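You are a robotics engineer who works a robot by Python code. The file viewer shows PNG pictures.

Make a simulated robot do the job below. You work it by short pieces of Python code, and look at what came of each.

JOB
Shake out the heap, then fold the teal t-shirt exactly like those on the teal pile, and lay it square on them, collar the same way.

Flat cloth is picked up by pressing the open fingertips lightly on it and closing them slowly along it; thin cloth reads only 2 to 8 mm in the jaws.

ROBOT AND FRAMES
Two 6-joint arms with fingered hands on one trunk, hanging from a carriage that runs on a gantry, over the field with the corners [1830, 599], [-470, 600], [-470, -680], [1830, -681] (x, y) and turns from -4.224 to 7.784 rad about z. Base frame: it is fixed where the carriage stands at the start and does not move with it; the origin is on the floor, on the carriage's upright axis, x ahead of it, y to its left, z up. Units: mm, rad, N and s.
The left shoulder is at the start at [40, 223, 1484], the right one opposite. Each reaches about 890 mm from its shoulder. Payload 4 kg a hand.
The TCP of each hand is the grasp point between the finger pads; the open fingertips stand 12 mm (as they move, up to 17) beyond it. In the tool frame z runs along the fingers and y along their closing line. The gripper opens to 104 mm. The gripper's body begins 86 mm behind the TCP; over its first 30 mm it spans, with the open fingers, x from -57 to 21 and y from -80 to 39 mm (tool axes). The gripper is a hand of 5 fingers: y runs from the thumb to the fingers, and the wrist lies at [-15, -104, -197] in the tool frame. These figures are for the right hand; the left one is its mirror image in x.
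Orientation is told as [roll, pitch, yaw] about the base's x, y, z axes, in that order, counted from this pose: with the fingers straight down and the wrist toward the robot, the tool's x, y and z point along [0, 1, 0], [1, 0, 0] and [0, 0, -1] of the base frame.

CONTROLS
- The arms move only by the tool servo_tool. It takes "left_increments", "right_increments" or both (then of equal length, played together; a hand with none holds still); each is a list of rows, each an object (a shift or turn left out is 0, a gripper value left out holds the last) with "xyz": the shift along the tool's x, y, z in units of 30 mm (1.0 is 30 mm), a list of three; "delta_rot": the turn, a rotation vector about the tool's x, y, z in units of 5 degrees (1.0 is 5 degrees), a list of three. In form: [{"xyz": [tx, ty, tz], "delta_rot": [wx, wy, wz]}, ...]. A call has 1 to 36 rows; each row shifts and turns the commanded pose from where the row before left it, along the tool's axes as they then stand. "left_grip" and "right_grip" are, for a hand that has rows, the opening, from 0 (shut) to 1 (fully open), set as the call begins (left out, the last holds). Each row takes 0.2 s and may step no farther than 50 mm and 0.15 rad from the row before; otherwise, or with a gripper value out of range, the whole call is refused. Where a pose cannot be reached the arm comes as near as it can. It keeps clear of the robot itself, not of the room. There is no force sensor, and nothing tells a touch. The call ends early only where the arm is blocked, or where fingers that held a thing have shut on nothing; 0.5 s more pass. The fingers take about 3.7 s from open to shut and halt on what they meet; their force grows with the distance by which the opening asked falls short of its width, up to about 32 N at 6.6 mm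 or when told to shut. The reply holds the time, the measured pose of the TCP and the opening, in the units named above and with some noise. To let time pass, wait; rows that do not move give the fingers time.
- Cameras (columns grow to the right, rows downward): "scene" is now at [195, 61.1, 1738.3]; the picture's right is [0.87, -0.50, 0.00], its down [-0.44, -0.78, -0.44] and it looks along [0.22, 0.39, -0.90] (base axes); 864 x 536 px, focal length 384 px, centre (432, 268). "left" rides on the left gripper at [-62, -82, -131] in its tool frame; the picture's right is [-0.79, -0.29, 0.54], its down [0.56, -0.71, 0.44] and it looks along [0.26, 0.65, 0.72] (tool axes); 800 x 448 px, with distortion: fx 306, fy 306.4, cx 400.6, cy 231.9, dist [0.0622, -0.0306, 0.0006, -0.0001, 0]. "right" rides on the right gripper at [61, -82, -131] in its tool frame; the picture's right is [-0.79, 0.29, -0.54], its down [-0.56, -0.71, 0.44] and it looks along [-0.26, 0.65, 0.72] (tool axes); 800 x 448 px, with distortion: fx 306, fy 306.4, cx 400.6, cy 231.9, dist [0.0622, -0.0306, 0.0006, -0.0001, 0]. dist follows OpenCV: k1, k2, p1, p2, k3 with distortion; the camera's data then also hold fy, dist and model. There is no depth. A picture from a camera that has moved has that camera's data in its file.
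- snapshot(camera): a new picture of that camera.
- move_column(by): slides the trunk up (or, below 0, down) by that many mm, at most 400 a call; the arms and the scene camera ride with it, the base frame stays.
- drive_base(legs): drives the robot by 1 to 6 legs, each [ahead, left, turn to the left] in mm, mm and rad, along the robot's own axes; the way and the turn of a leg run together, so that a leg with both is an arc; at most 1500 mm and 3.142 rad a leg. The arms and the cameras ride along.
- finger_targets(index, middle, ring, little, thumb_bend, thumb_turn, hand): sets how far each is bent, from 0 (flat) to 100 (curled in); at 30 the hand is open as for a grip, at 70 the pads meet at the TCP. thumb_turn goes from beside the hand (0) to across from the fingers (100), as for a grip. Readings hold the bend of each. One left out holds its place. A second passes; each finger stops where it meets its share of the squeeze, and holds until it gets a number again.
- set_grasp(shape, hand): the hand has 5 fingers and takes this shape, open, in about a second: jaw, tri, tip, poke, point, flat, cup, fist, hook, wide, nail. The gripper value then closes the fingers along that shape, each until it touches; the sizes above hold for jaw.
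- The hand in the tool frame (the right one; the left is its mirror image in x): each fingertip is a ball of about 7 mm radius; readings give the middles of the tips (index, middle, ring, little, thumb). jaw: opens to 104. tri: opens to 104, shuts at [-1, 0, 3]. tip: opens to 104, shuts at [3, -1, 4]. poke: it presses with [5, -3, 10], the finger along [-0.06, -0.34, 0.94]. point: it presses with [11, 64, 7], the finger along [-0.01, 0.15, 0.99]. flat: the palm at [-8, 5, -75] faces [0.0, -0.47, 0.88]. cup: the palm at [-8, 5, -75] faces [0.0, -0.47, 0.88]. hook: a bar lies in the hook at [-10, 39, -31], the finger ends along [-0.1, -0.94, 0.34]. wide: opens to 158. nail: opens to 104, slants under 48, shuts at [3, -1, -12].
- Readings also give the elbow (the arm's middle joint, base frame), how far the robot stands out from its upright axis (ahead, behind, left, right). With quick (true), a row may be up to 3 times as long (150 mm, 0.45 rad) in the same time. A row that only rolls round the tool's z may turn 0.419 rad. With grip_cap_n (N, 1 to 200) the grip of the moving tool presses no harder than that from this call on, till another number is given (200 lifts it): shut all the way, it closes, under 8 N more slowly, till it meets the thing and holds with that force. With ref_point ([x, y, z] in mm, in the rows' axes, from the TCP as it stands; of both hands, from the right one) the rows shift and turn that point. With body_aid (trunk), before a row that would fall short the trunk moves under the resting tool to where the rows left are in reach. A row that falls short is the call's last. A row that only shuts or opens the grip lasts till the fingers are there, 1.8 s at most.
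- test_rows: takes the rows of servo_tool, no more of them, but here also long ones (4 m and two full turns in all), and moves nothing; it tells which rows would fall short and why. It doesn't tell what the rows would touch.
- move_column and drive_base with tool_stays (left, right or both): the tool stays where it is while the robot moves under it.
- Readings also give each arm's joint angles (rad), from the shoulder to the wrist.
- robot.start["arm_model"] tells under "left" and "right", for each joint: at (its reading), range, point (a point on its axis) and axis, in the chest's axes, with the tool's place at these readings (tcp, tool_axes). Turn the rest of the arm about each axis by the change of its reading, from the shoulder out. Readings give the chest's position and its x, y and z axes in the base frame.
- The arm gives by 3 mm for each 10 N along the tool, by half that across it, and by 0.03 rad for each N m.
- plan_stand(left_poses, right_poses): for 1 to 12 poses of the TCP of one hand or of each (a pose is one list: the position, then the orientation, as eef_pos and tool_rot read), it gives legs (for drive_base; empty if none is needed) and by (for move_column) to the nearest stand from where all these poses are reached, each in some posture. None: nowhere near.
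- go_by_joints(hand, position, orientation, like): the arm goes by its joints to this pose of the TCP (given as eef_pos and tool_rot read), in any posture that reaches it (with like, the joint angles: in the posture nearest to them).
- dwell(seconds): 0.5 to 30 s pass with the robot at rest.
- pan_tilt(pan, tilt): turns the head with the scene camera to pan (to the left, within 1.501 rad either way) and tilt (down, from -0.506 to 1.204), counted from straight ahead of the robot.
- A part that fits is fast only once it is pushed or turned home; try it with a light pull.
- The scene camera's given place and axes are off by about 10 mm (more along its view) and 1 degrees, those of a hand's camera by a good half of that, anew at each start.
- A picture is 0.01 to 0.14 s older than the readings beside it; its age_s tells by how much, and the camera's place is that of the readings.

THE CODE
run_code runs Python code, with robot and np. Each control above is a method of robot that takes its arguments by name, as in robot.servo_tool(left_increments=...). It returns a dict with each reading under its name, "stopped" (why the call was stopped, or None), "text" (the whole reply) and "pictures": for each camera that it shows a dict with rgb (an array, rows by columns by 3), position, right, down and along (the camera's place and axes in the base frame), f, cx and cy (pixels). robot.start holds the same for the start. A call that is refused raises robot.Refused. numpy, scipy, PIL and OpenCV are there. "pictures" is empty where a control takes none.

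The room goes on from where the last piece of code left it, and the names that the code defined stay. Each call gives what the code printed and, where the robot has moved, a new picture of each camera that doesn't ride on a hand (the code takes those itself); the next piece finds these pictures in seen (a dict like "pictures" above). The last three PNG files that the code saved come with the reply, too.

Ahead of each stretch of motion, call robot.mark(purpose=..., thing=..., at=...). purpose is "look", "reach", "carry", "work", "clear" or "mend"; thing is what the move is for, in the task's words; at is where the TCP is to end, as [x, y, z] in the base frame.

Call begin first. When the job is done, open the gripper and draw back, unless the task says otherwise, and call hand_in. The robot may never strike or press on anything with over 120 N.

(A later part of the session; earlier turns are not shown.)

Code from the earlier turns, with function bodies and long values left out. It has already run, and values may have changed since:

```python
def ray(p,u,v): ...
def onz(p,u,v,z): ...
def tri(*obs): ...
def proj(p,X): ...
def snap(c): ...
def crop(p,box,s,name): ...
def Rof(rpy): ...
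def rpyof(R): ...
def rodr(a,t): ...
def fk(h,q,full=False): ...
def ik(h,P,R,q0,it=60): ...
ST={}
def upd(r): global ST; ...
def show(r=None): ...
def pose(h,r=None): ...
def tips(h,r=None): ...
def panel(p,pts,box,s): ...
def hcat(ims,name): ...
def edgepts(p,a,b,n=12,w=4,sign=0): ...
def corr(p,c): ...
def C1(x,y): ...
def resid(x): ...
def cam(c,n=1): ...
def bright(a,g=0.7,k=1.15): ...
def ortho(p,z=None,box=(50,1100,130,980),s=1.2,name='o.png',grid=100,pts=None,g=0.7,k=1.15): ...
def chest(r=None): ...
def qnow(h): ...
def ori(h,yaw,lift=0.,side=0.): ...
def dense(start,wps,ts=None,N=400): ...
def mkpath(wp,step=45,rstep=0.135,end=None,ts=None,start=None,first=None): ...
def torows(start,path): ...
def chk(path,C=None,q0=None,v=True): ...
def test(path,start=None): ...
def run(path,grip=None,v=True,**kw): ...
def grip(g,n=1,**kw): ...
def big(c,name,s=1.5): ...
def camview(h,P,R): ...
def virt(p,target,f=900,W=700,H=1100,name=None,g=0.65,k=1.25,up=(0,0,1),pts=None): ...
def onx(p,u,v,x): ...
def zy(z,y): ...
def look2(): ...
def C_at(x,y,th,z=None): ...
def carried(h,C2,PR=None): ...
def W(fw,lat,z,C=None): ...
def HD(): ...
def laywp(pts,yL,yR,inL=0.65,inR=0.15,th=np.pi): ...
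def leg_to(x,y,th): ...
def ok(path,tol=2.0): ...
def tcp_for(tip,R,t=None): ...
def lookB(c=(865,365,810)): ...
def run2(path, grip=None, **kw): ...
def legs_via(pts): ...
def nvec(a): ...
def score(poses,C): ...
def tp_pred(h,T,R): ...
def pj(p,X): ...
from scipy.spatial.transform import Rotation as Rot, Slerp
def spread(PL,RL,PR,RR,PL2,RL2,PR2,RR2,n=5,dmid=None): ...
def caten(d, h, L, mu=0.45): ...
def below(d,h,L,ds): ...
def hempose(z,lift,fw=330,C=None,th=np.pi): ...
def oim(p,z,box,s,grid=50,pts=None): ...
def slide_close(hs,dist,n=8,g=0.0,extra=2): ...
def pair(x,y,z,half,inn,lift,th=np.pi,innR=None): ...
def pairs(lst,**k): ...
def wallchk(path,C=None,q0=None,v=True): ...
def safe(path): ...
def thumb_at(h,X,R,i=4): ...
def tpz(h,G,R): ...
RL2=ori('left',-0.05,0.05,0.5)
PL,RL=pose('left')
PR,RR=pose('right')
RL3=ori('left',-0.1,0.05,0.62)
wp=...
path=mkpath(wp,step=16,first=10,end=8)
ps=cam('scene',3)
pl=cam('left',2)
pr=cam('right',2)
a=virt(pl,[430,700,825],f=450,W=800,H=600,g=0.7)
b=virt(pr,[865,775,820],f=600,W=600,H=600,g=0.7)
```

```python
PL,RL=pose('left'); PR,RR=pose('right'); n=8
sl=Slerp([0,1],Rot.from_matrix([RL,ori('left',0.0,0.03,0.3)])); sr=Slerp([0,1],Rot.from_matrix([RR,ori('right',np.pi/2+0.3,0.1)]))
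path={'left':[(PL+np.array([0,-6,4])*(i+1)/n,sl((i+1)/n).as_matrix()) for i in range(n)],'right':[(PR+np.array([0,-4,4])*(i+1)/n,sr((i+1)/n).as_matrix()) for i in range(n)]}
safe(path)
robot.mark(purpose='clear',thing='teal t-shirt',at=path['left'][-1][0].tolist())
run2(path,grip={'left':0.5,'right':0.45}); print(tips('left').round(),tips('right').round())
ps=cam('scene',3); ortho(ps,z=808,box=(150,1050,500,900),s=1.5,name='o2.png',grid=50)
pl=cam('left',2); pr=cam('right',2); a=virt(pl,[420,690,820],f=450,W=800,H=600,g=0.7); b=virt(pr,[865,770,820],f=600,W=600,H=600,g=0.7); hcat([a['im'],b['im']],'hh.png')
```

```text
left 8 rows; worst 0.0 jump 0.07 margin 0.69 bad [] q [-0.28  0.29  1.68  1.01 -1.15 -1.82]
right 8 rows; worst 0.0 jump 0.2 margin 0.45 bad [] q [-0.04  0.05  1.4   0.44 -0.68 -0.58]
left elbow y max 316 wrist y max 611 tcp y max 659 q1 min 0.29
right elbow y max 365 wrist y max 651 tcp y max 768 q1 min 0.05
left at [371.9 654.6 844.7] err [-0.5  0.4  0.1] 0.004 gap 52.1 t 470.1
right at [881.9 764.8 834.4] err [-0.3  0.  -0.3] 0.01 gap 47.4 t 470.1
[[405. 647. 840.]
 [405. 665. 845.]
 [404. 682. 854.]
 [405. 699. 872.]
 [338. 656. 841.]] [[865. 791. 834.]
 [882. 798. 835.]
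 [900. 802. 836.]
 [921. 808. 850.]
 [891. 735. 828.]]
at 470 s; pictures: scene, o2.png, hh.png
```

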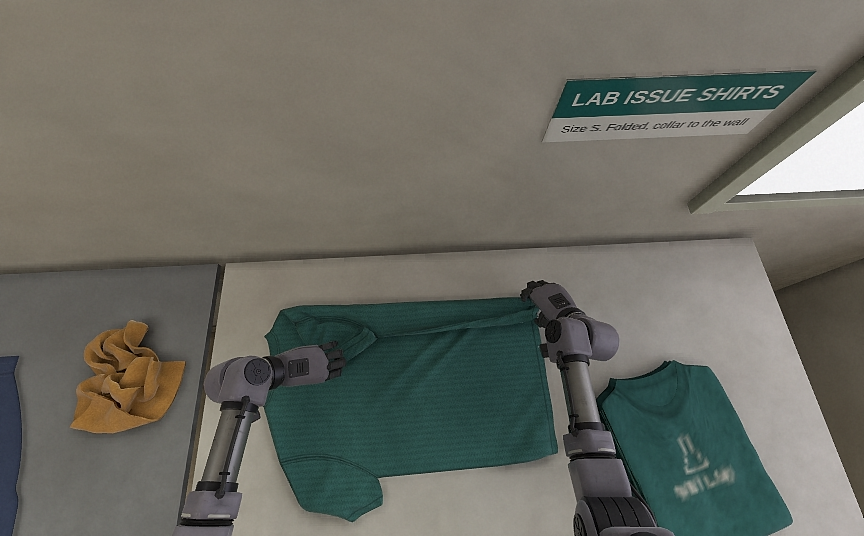

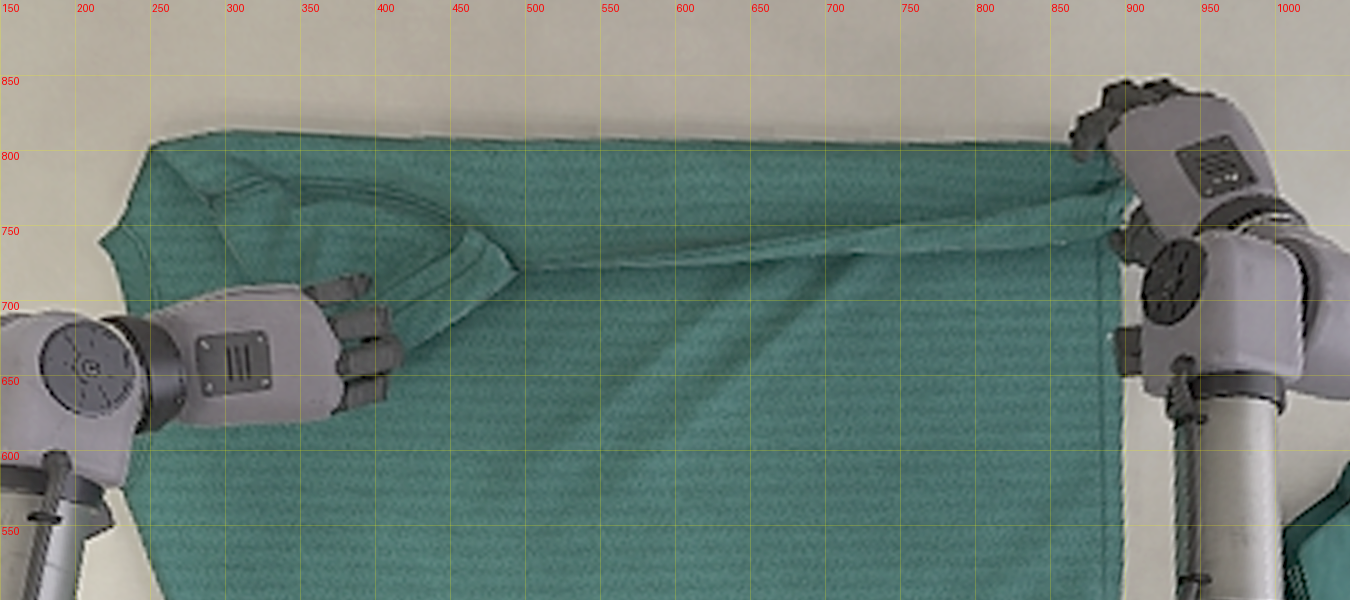

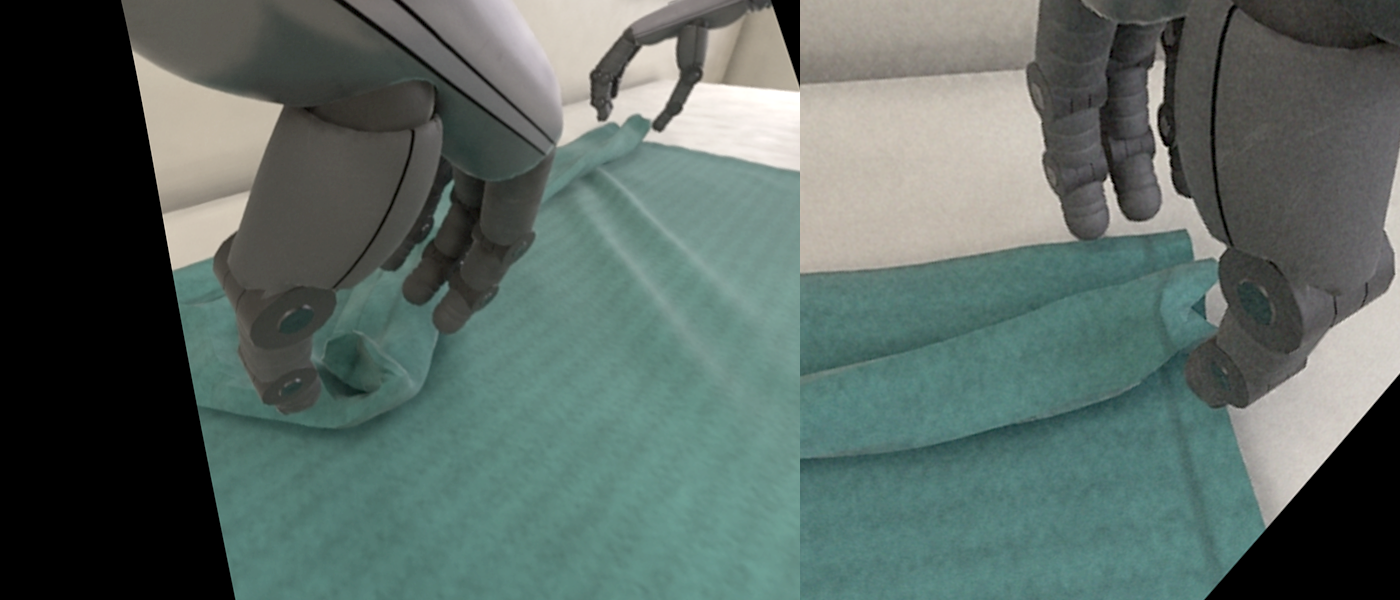

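```python
PL,RL=pose('left'); PR,RR=pose('right')
RRs=ori('right',np.pi/2+0.2,-0.08); RLs=ori('left',1.3,-0.02)
def mid_at(h,X,R): return thumb_at(h,X,R,1)
wr_=[(mid_at('right',[874,792,826],RRs),RRs),(mid_at('right',[874,782,819.5],RRs),RRs),(mid_at('right',[874,745,820],RRs),RRs),(mid_at('right',[874,712,819],RRs),RRs),(mid_at('right',[874,695,845],RRs),RRs)]
sl=Slerp([0,1],Rot.from_matrix([RL,RLs])); PLe=np.array([420,705,895.])
wl_=[(PL+[0,0,25],RL),(PL*0.75+PLe*0.25+[0,0,25],sl(0.25).as_matrix()),(PL*0.5+PLe*0.5+[0,0,22],sl(0.55).as_matrix()),(PL*0.2+PLe*0.8+[0,0,10],sl(0.85).as_matrix()),(PLe,RLs)]
path=mkpath({'left':wl_,'right':wr_},step=16,first=10); safe(path)
robot.mark(purpose='work',thing='teal t-shirt',at=wr_[-1][0].tolist())
run2(path)
ps=cam('scene',3); ortho(ps,z=808,box=(150,1050,500,900),s=1.5,name='o2.png',grid=50)
pl=cam('left',2); pr=cam('right',2); a=virt(pl,[420,700,815],f=600,W=800,H=600,g=0.7); b=virt(pr,[850,750,815],f=600,W=600,H=600,g=0.7); hcat([a['im'],b['im']],'hh.png')
```

```text
left 13 rows; worst 0.0 jump 0.14 margin 0.29 bad [] q [-0.29 -0.11  1.82  0.07 -0.93 -0.31]
right 13 rows; worst 0.1 jump 0.09 margin 0.37 bad [] q [-0.28 -0.03  1.7   0.15 -0.87 -0.33]
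left elbow y max 311 wrist y max 612 tcp y max 705 q1 min -0.11
right elbow y max 384 wrist y max 675 tcp y max 765 q1 min -0.03
left at [420.2 704.4 894.7] err [ 0.2 -0.6 -0.3] 0.006 gap 52.1 t 473.3
right at [869.9 662.3 850.4] err [-0.5 -0.5 -0.2] 0.005 gap 46.5 t 473.3
at 473 s; pictures: scene, o2.png, hh.png
```

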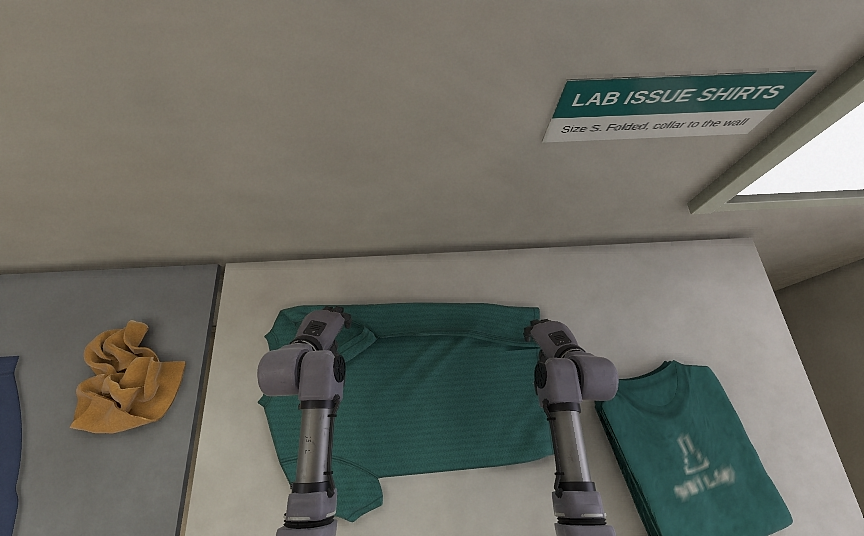

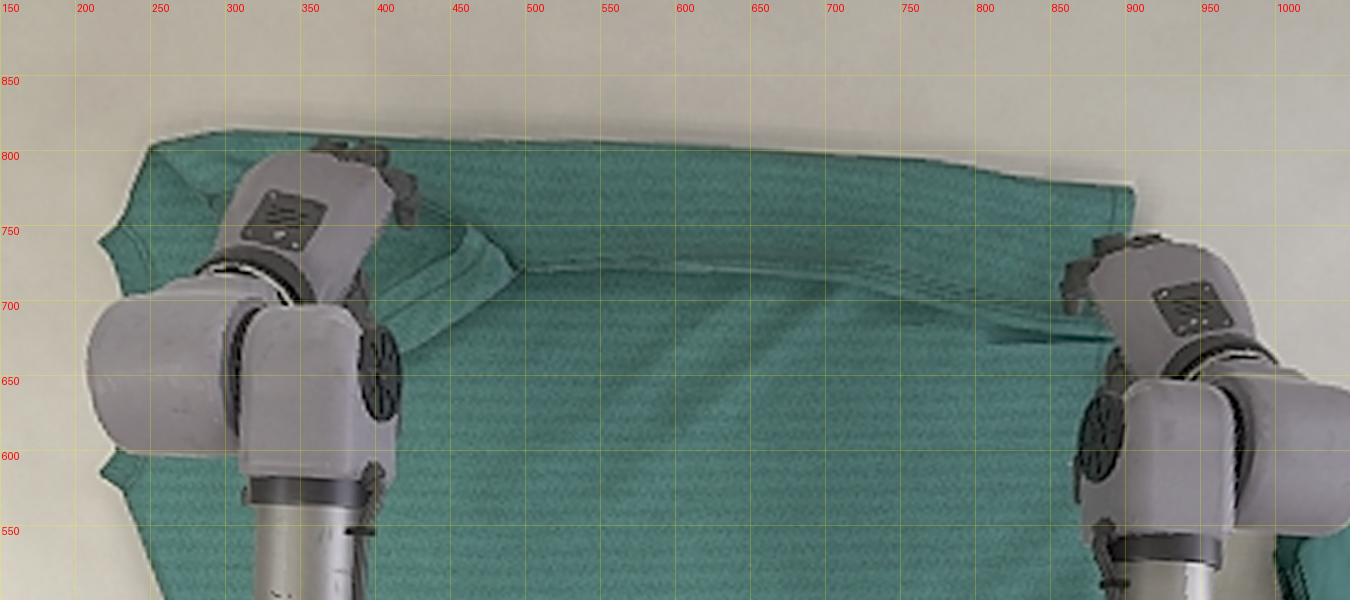

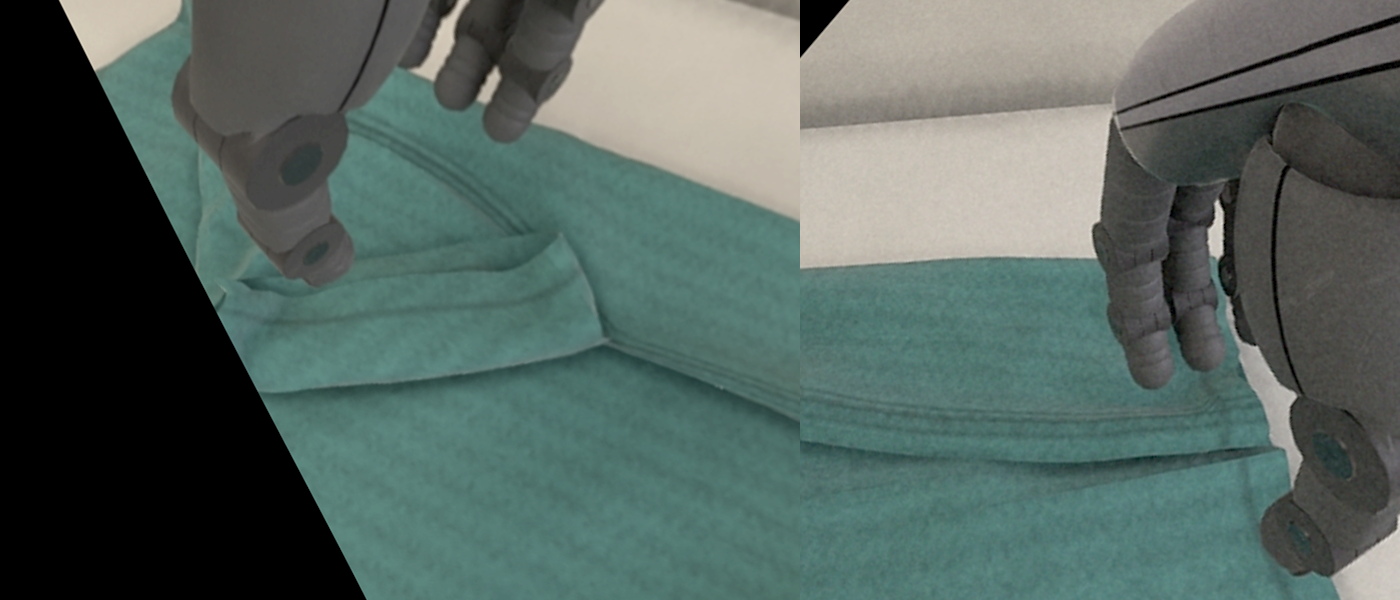

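```python
PR,RR=pose('right')
RRs=ori('right',np.pi/2+0.15,-0.12)
wr_=[(mid_at('right',[880,745,842],RRs),RRs),(mid_at('right',[880,756,822],RRs),RRs),(mid_at('right',[880,758,811],RRs),RRs)]
path=mkpath({'right':wr_},step=20,first=12,end=5); safe(path)
robot.mark(purpose='mend',thing='teal t-shirt',at=wr_[-1][0].tolist())
run2(path); print(tips('right').round(1))
PR,RR=pose('right')
path=mkpath({'right':[(PR+[-3,29,0],RR)]},step=8); run2(path)
ps=cam('scene',3); ortho(ps,z=808,box=(150,1050,300,900),s=1.5,name='o2.png',grid=50)
pr=cam('right',2); b=virt(pr,[860,740,815],f=600,W=800,H=600,g=0.7,name='hh.png')
```

```text
right 6 rows; worst 0.1 jump 0.08 margin 0.36 bad [] q [-0.06 -0.04  1.39  0.1  -0.82 -0.26]
right elbow y max 362 wrist y max 649 tcp y max 727 q1 min -0.04
right at [875.8 727.6 819.2] err [0.6 1.1 0.7] 0.006 gap 46.2 t 475.1
[[863.5 755.2 811.8]
 [881.8 758.4 811.5]
 [900.1 761.3 814.1]
 [920.5 766.6 827.7]
 [880.2 696.4 820.3]]
right at [872.6 755.3 818.9] err [-0.2 -1.3 -0.3] 0.002 gap 47.7 t 476.4
at 476 s; pictures: scene, o2.png, hh.png
```

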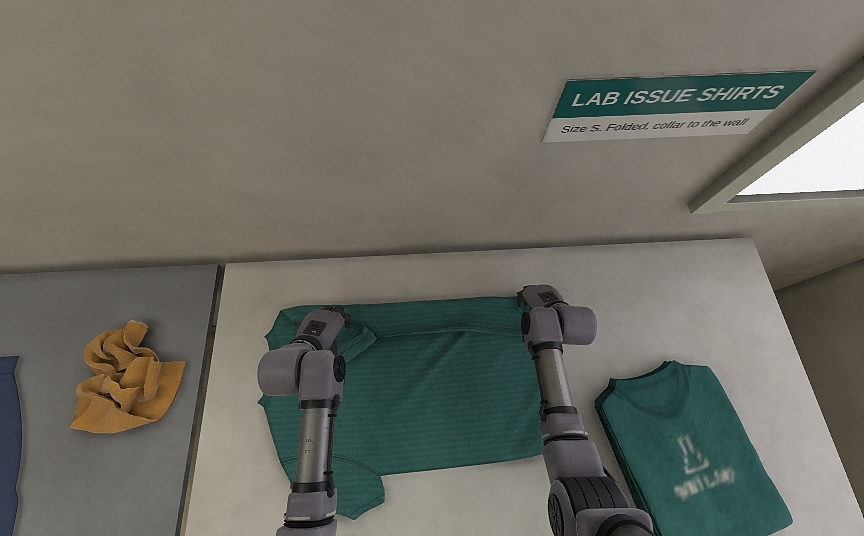

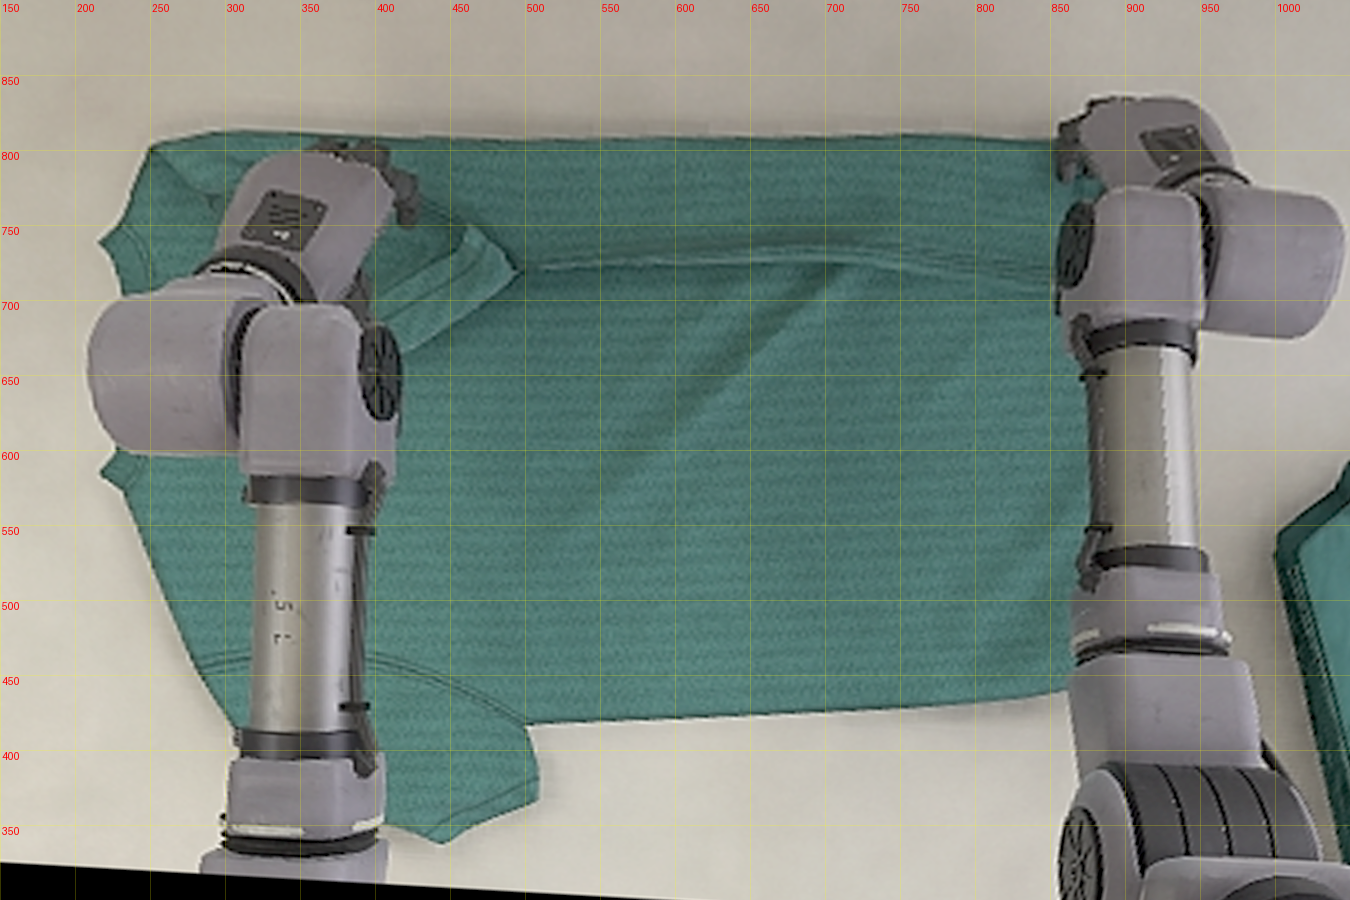

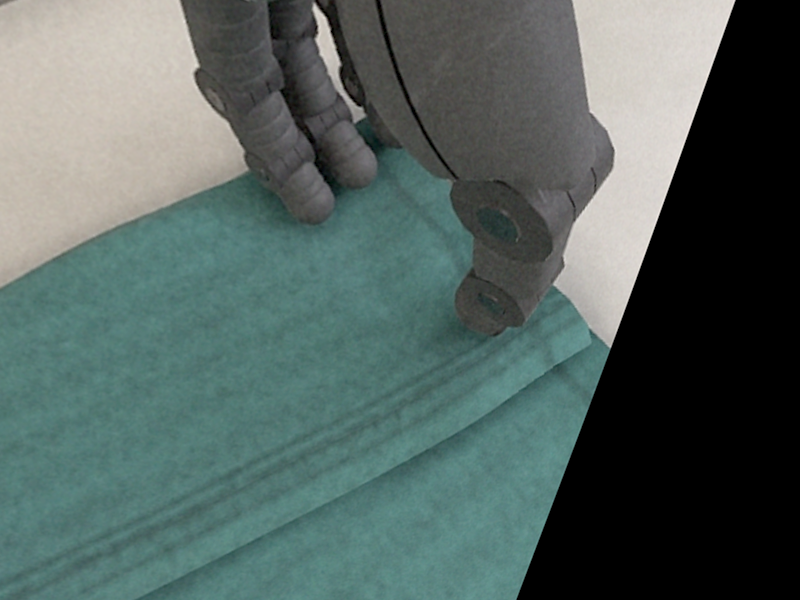

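```python
pl=cam('left',4); ortho(pl,z=814,box=(300,540,600,820),s=4.5,name='hh.png',grid=20)
for yw,sd in [(2.0,-0.3),(2.1,-0.35),(1.95,-0.25)]:
    R=ori('left',yw,0.0,sd); pp={'left':[(np.array([420,715,816.]),R),(np.array([440,685,816.]),R)]}; chk(pp); print(wallchk(pp,v=True)[0])
print(ST['left_fingertips'])
```

```text
left 2 rows; worst 0.0 jump 1.06 margin 0.22 bad [] q [-0.34 -0.18  1.44 -0.41 -0.41  0.78]
left elbow y max 313 wrist y max 590 tcp y max 715 q1 min -0.18
654.8840044394022
left 2 rows; worst 0.1 jump 1.28 margin 0.22 bad [] q [-0.35 -0.18  1.4  -0.55 -0.37  1.02]
left elbow y max 310 wrist y max 584 tcp y max 715 q1 min -0.18
648.6611727640525
left 2 rows; worst 0.0 jump 0.99 margin 0.22 bad [] q [-0.33 -0.19  1.44 -0.4  -0.45  0.7 ]
left elbow y max 316 wrist y max 595 tcp y max 715 q1 min -0.19
659.6010350745916
[[-8.7, 32.7, 3.3], [10.0, 32.9, 4.3], [29.0, 32.4, -0.2], [50.8, 33.8, -12.0], [0.0, -33.7, 3.2]]
at 476 s; pictures: hh.png
```

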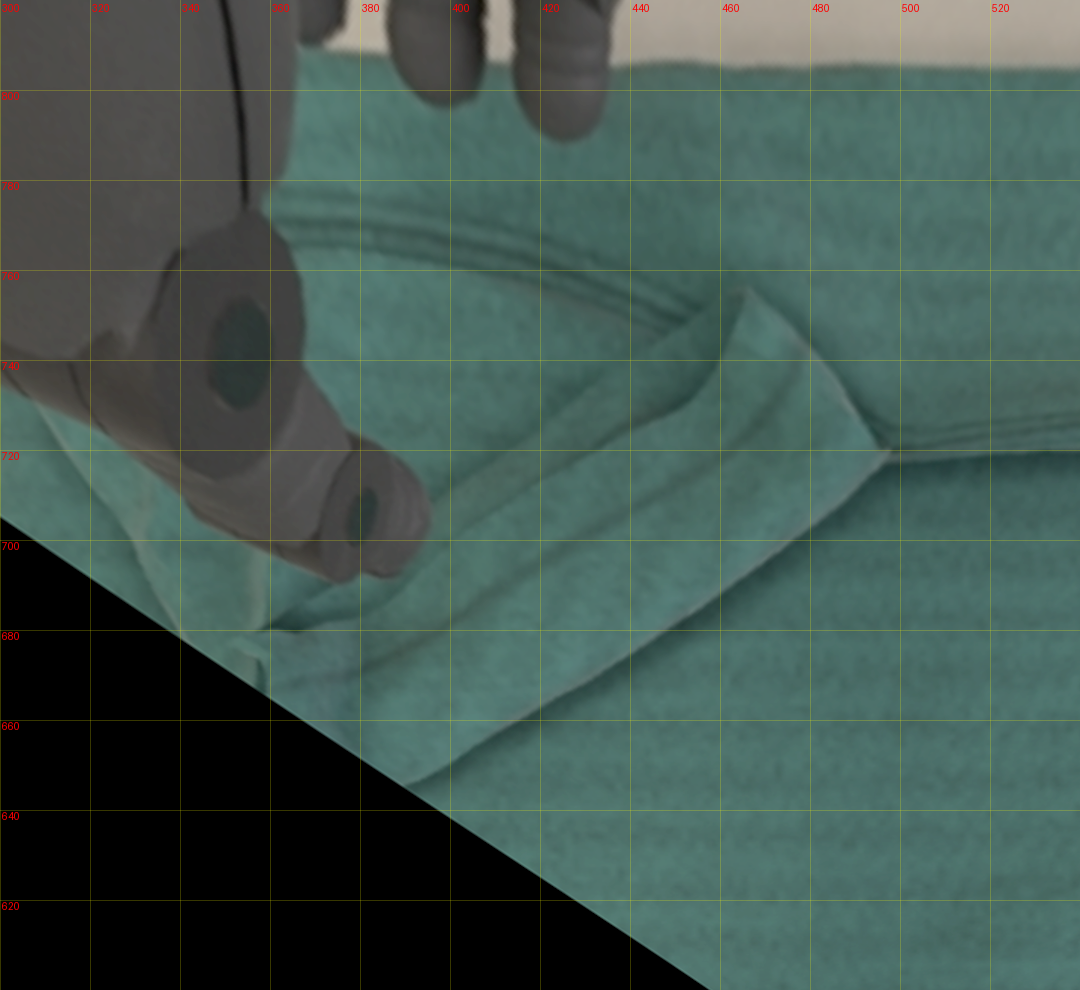

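```python
PR,RR=pose('right')
tR=(np.array([822,610,900.]),ori('right',np.pi/2+0.6,0.0))
path=mkpath({'right':[(PR+[0,0,14],RR),(PR+[-8,-25,55],RR),tR]},step=40,first=8,end=25); safe(path)
C2=C_at(685,172,np.pi/2)
print(score({'left':[([424,742,815],ori('left',2.17,0)),([447,710,815],ori('left',2.17,0)),([345,375,811],ori('left',1.2,0)),([385,320,811],ori('left',1.2,0)),([385,525,990],ori('left',1.2,0)),([372,665,840],ori('left',1.2,-0.2))],
             'right':[([880,465,811],ori('right',2.0,0)),([880,570,835],ori('right',2.0,-0.3))]},C2))
robot.mark(purpose='reach',thing='teal t-shirt',at=[424,742,815])
run2(path,grip={'right':0.33})
r=upd(robot.drive_base(legs=legs_via([(685,172,np.pi/2)]),tool_stays='left')); show(); print(r.get('stopped'))
ps=cam('scene',3); ortho(ps,z=808,box=(150,1050,250,900),s=1.5,name='o2.png',grid=50)
```

```text
right 8 rows; worst 0.1 jump 0.14 margin 0.33 bad [] q [-0.45 -0.05  2.    0.4  -1.06 -0.8 ]
right elbow y max 388 wrist y max 679 tcp y max 755 q1 min -0.07
(np.float64(-0.020608416436689092), {'left': [[0.46, -0.08, 0.45, -0.92, -0.54, 1.34], [0.31, -0.12, 0.69, -0.88, -0.62, 1.24], [-0.66, 0.34, 1.72, 0.74, -0.47, -0.64], [-0.78, 0.24, 1.79, 0.67, -0.42, -0.69], [-0.4, 0.35, 2.16, 0.45, -1.09, -0.2], [0.24, 0.13, 1.13, 0.35, -0.97, -0.52]], 'right': [[-0.42, -0.08, 1.67, 0.33, -0.69, -0.68], [-0.01, -0.14, 1.42, 0.01, -1.1, -0.46]]})
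right at [822.  610.7 899.6] err [ 0.   0.7 -0.4] 0.003 gap 35.0 t 478.6
time_s 482.5; left_eef_pos [421.0, 708.0, 894.6]; left_tool_rot [-0.005, 0.023, 1.293]; left_finger_gap 52.1; right_eef_pos [876.1, 471.3, 899.5]; right_tool_rot [0.0, 0.002, 2.216]; right_finger_gap 35.0; robot x, y, heading [682.6, 173.1, 1.565]; chest position [682.9, 173.7, 1483.4]; trunk travel left (down, up) [-656.0, 144.0]; 
None
at 483 s; pictures: scene, o2.png
```

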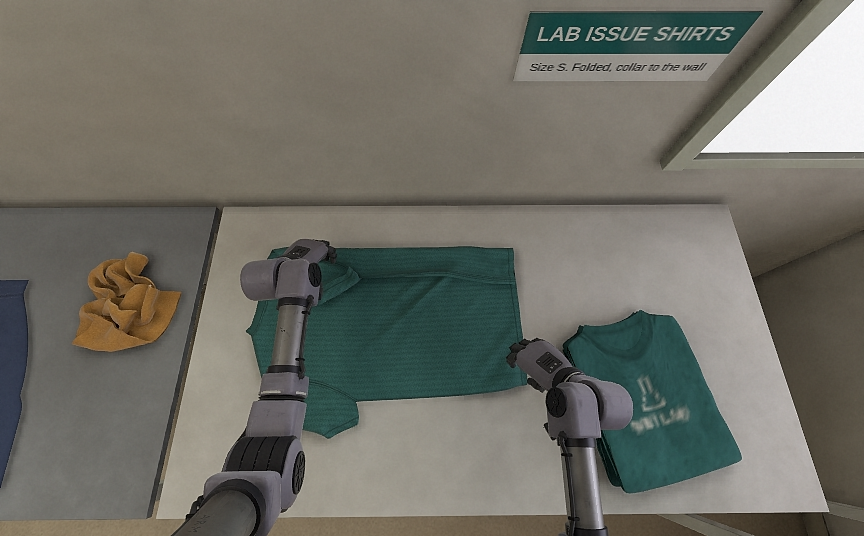

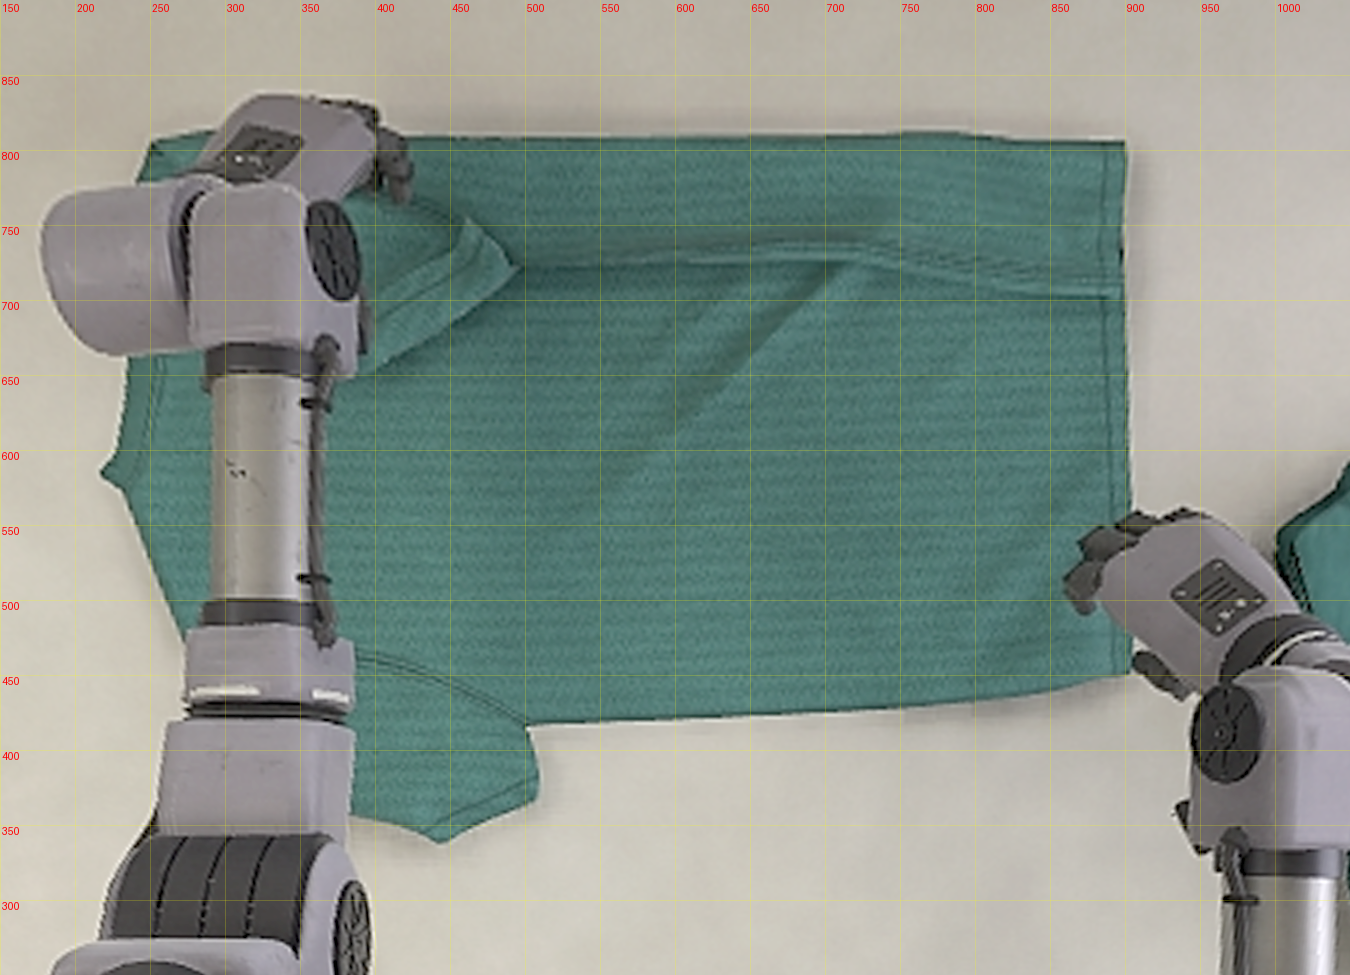

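```python
RLs=ori('left',2.05,0.0,-0.08); GL=np.array([424,741.5,815.])
path=mkpath({'left':[(GL+[0,-6,48],ori('left',1.85,0,-0.05)),(GL+[0,0,22],RLs),(GL,RLs)]},step=16,first=12,end=5); safe(path)
d=-RLs[:,1].copy(); d[2]=0
q=chk(path,v=False); chk({'left':[(GL+d*41,RLs)]},q0=q)
robot.mark(purpose='work',thing='teal t-shirt',at=GL.tolist())
run2(path,grip={'left':0.14}); print(tips('left').round(1))
p0=cam('left',1); a0=virt(p0,GL+[10,-15,0],f=550,W=700,H=600,g=0.7,name='hh.png')
```

```text
left 9 rows; worst 0.1 jump 0.23 margin 0.34 bad [] q [ 0.38 -0.05  0.6  -0.67 -0.46  1.05]
left elbow y max 371 wrist y max 635 tcp y max 742 q1 min -0.06
left 1 rows; worst 0.0 jump 0.23 margin 0.31 bad [] q [ 0.23 -0.09  0.83 -0.65 -0.53  0.98]
left at [424.1 742.3 816.1] err [0.1 0.8 1.1] 0.004 gap 13.9 t 484.8
[[424.1 758.2 813.1]
 [408.3 750.  811.3]
 [393.3 743.3 814. ]
 [375.4 733.6 824.6]
 [431.2 729.1 812.6]]
at 485 s; pictures: scene, hh.png
```

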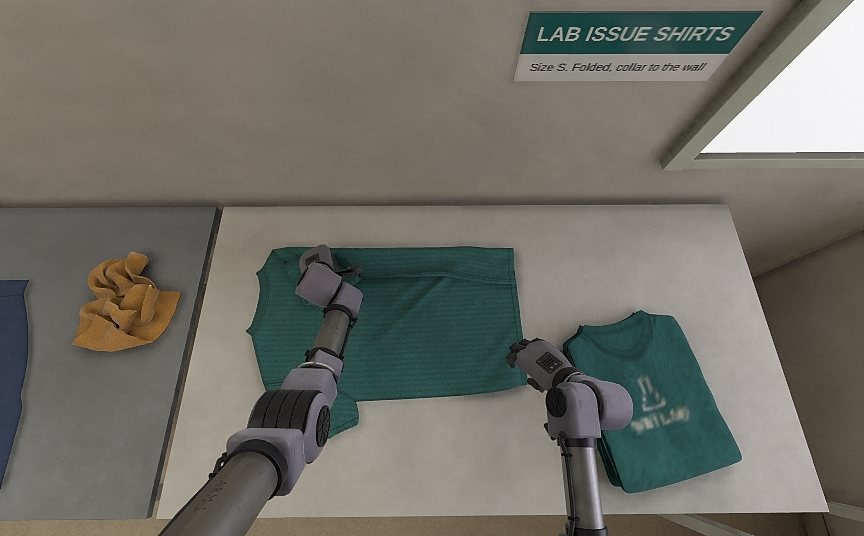

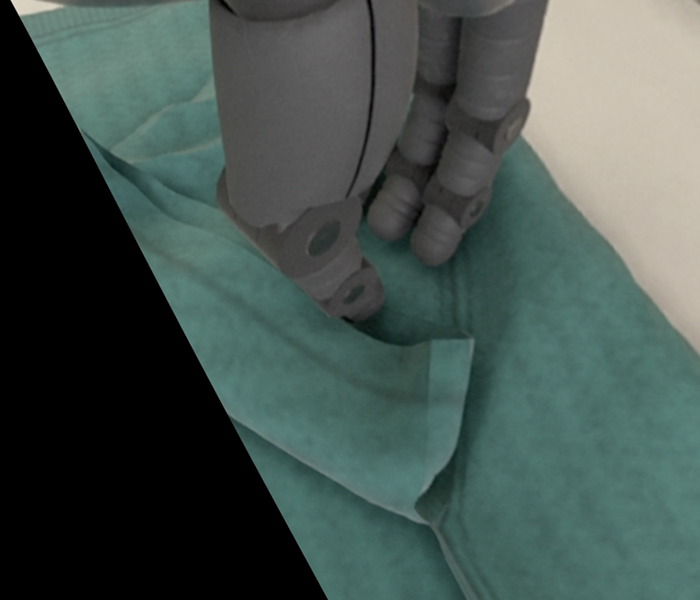

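```python
r=upd(robot.finger_targets(hand='left',thumb_bend=12)); print(r['left_bend'],r['left_fingertips'],r['time_s'])
print(tips('left').round(1))
p0=cam('left',2); a0=virt(p0,GL+[20,-40,0],f=450,W=900,H=700,g=0.7,name='hh.png')
ps=cam('scene',3); ortho(ps,z=808,box=(150,700,500,900),s=2.2,name='o2.png',grid=50)
```

```text
[64.0, 65.0, 65.0, 65.0, 33.0, 100.0] [[-7.0, 14.1, 3.6], [10.9, 14.1, 3.9], [27.0, 15.0, -0.1], [46.4, 14.6, -12.3], [7.7, -65.8, -1.3]] 485.8
[[424.2 757.8 812.7]
 [408.4 749.6 810.9]
 [393.4 742.8 813.6]
 [375.5 733.1 824.2]
 [447.6 679.9 816.4]]
at 486 s; pictures: scene, hh.png, o2.png
```

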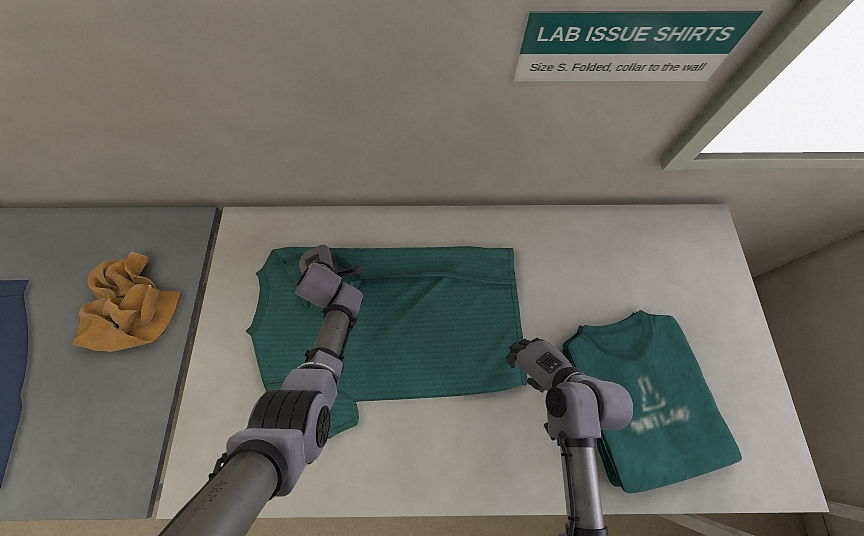

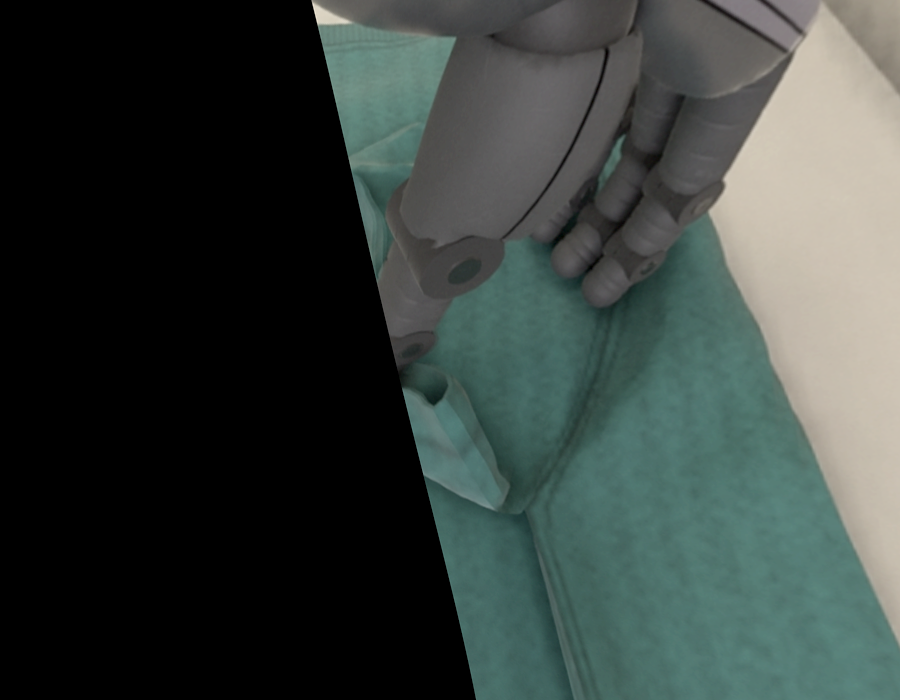

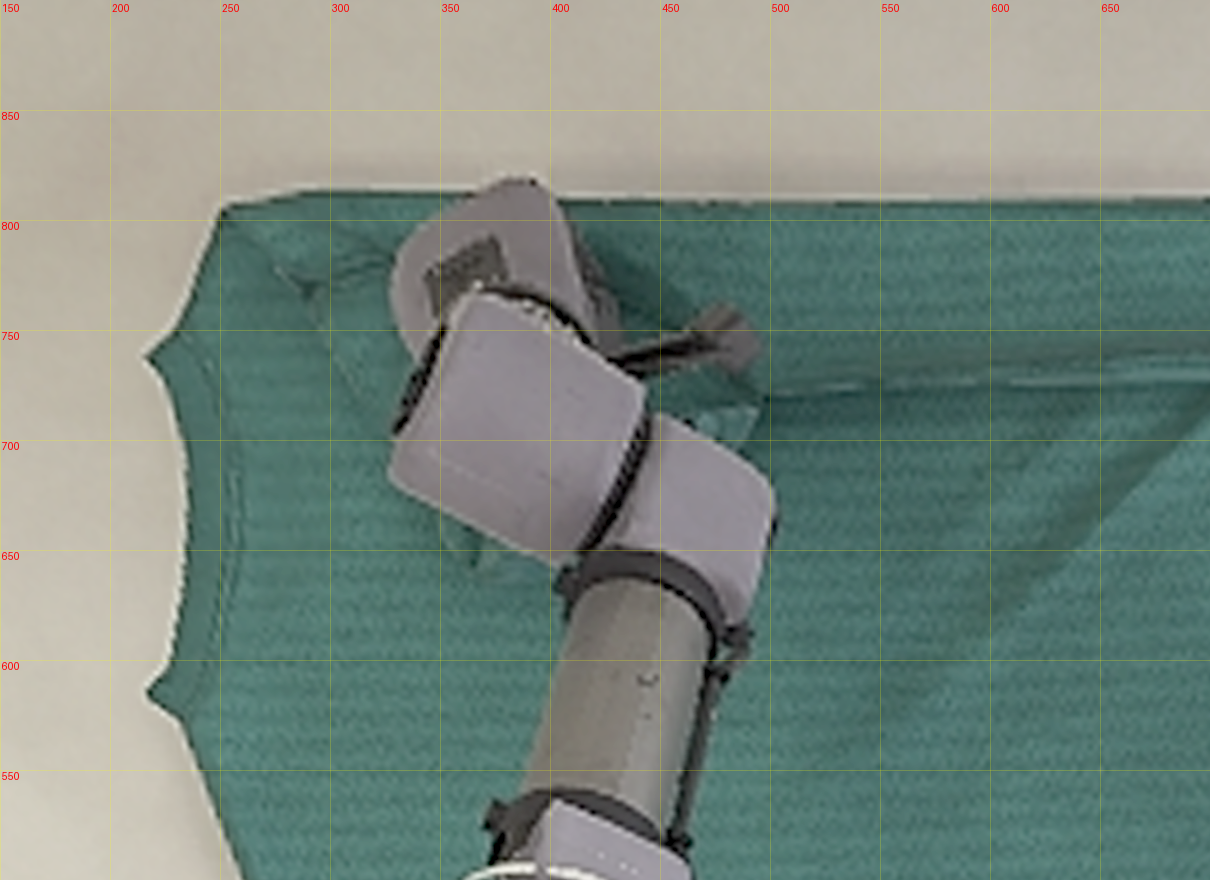

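```python
r=upd(robot.finger_targets(hand='left',thumb_bend=0)); print(r['left_bend'],r['left_fingertips'],r['time_s'])
print(tips('left').round(1))
p0=big('left','hh.png',1.5)
ps=cam('scene',3); ortho(ps,z=808,box=(150,700,500,900),s=2.2,name='o2.png',grid=50)
```

```text
[64.0, 65.0, 65.0, 65.0, 0.0, 100.0] [[-7.0, 14.1, 3.6], [10.9, 14.1, 3.9], [27.0, 15.0, -0.1], [46.4, 14.6, -12.3], [8.5, -76.9, -7.6]] 487.2
[[424.2 757.7 812.6]
 [408.4 749.5 810.8]
 [393.4 742.8 813.5]
 [375.5 733.1 824.1]
 [451.4 669.3 822.5]]
at 487 s; pictures: scene, hh.png, o2.png
```

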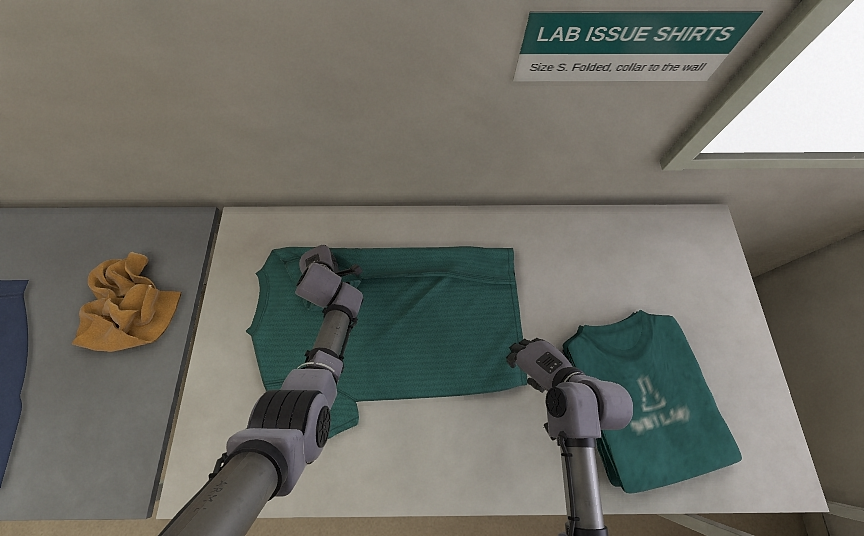

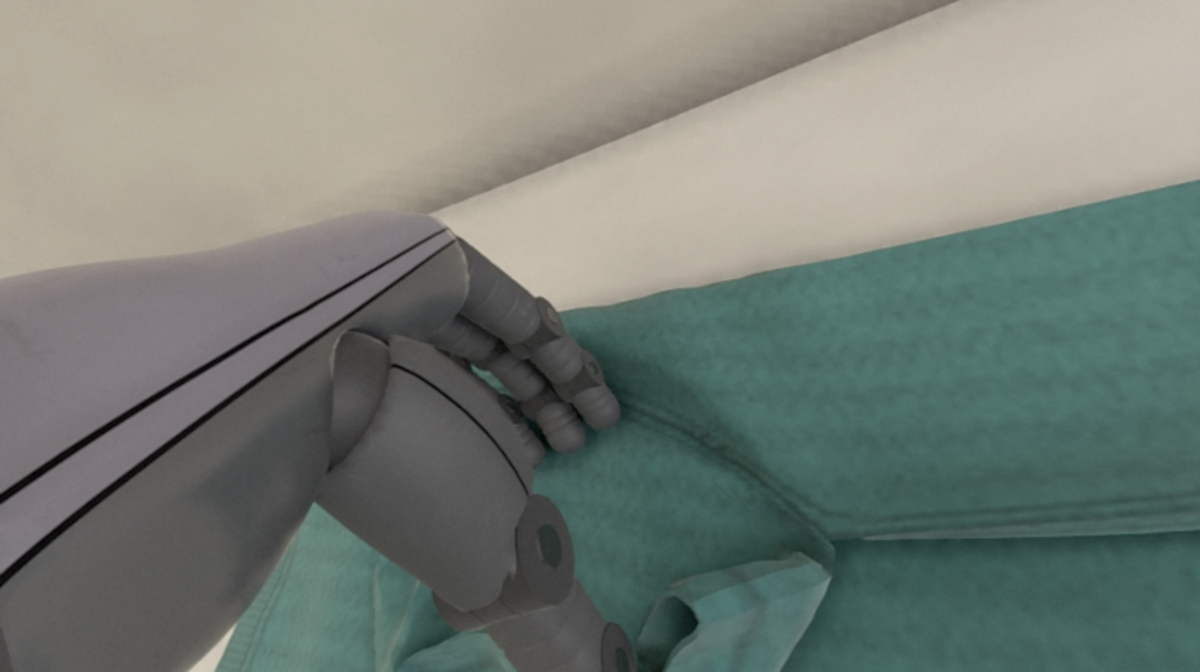

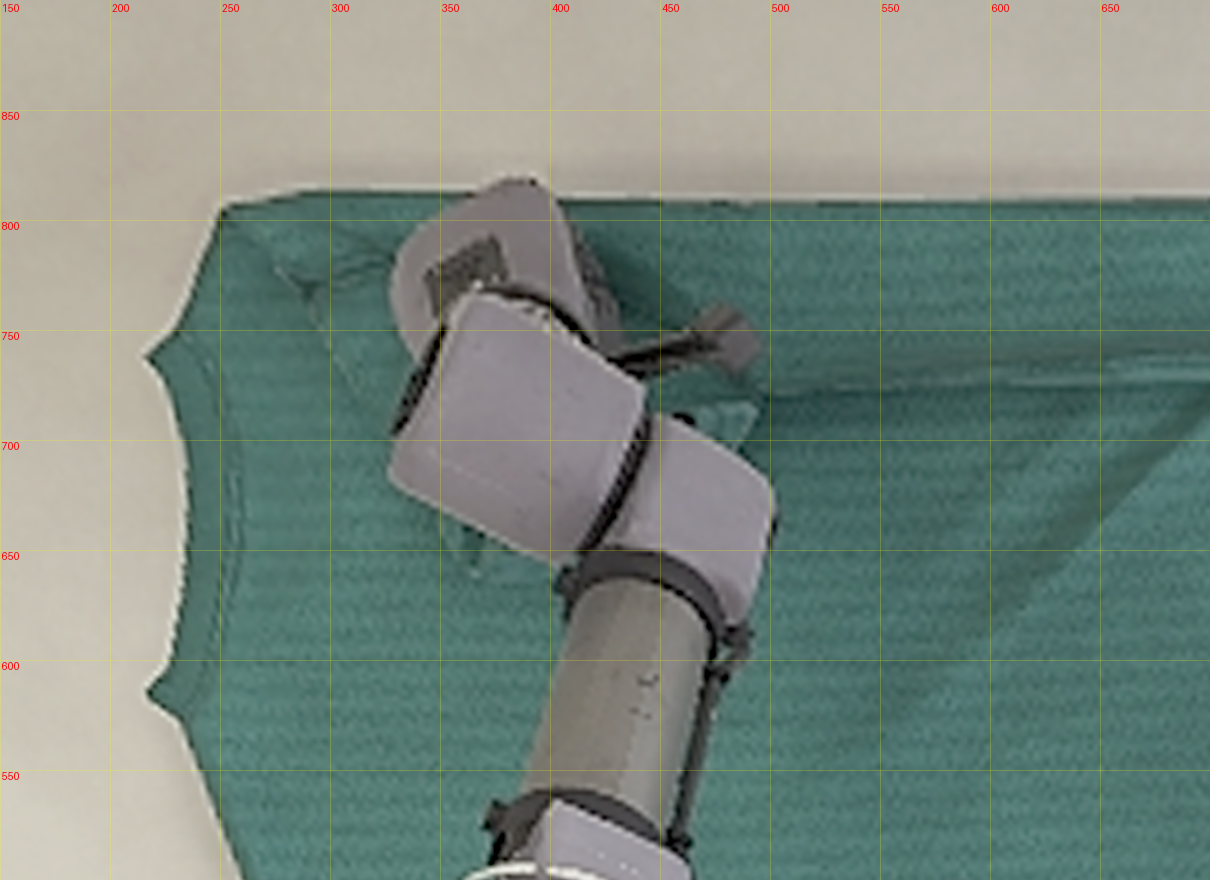

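```python
R1=ori('left',1.95,0.12,-0.08); R2=ori('left',1.85,0.14,-0.05)
wl_=[(thumb_at('left',[454,662,821],R1),R1),(thumb_at('left',[464,632,819],R2),R2),(thumb_at('left',[462,615,835],R2),R2),(np.array([405,590,905.]),ori('left',1.4,0.05))]
path=mkpath({'left':wl_},step=18,first=8,end=20); safe(path)
robot.mark(purpose='work',thing='teal t-shirt',at=wl_[1][0].tolist())
run2(path)
p0=cam('left',2); a0=virt(p0,[410,670,812],f=600,W=900,H=700,g=0.7,name='hh.png')
ps=cam('scene',3); ortho(ps,z=808,box=(150,700,500,900),s=2.2,name='o2.png',grid=50)
```

```text
left 12 rows; worst 0.2 jump 0.21 margin 0.3 bad [] q [-0.22  0.09  1.76  0.21 -0.86 -0.2 ]
left elbow y max 347 wrist y max 616 tcp y max 739 q1 min -0.1
left at [406.5 589.6 905.1] err [ 1.5 -0.4  0.1] 0.004 gap 78.4 t 490.3
at 490 s; pictures: scene, hh.png, o2.png
```

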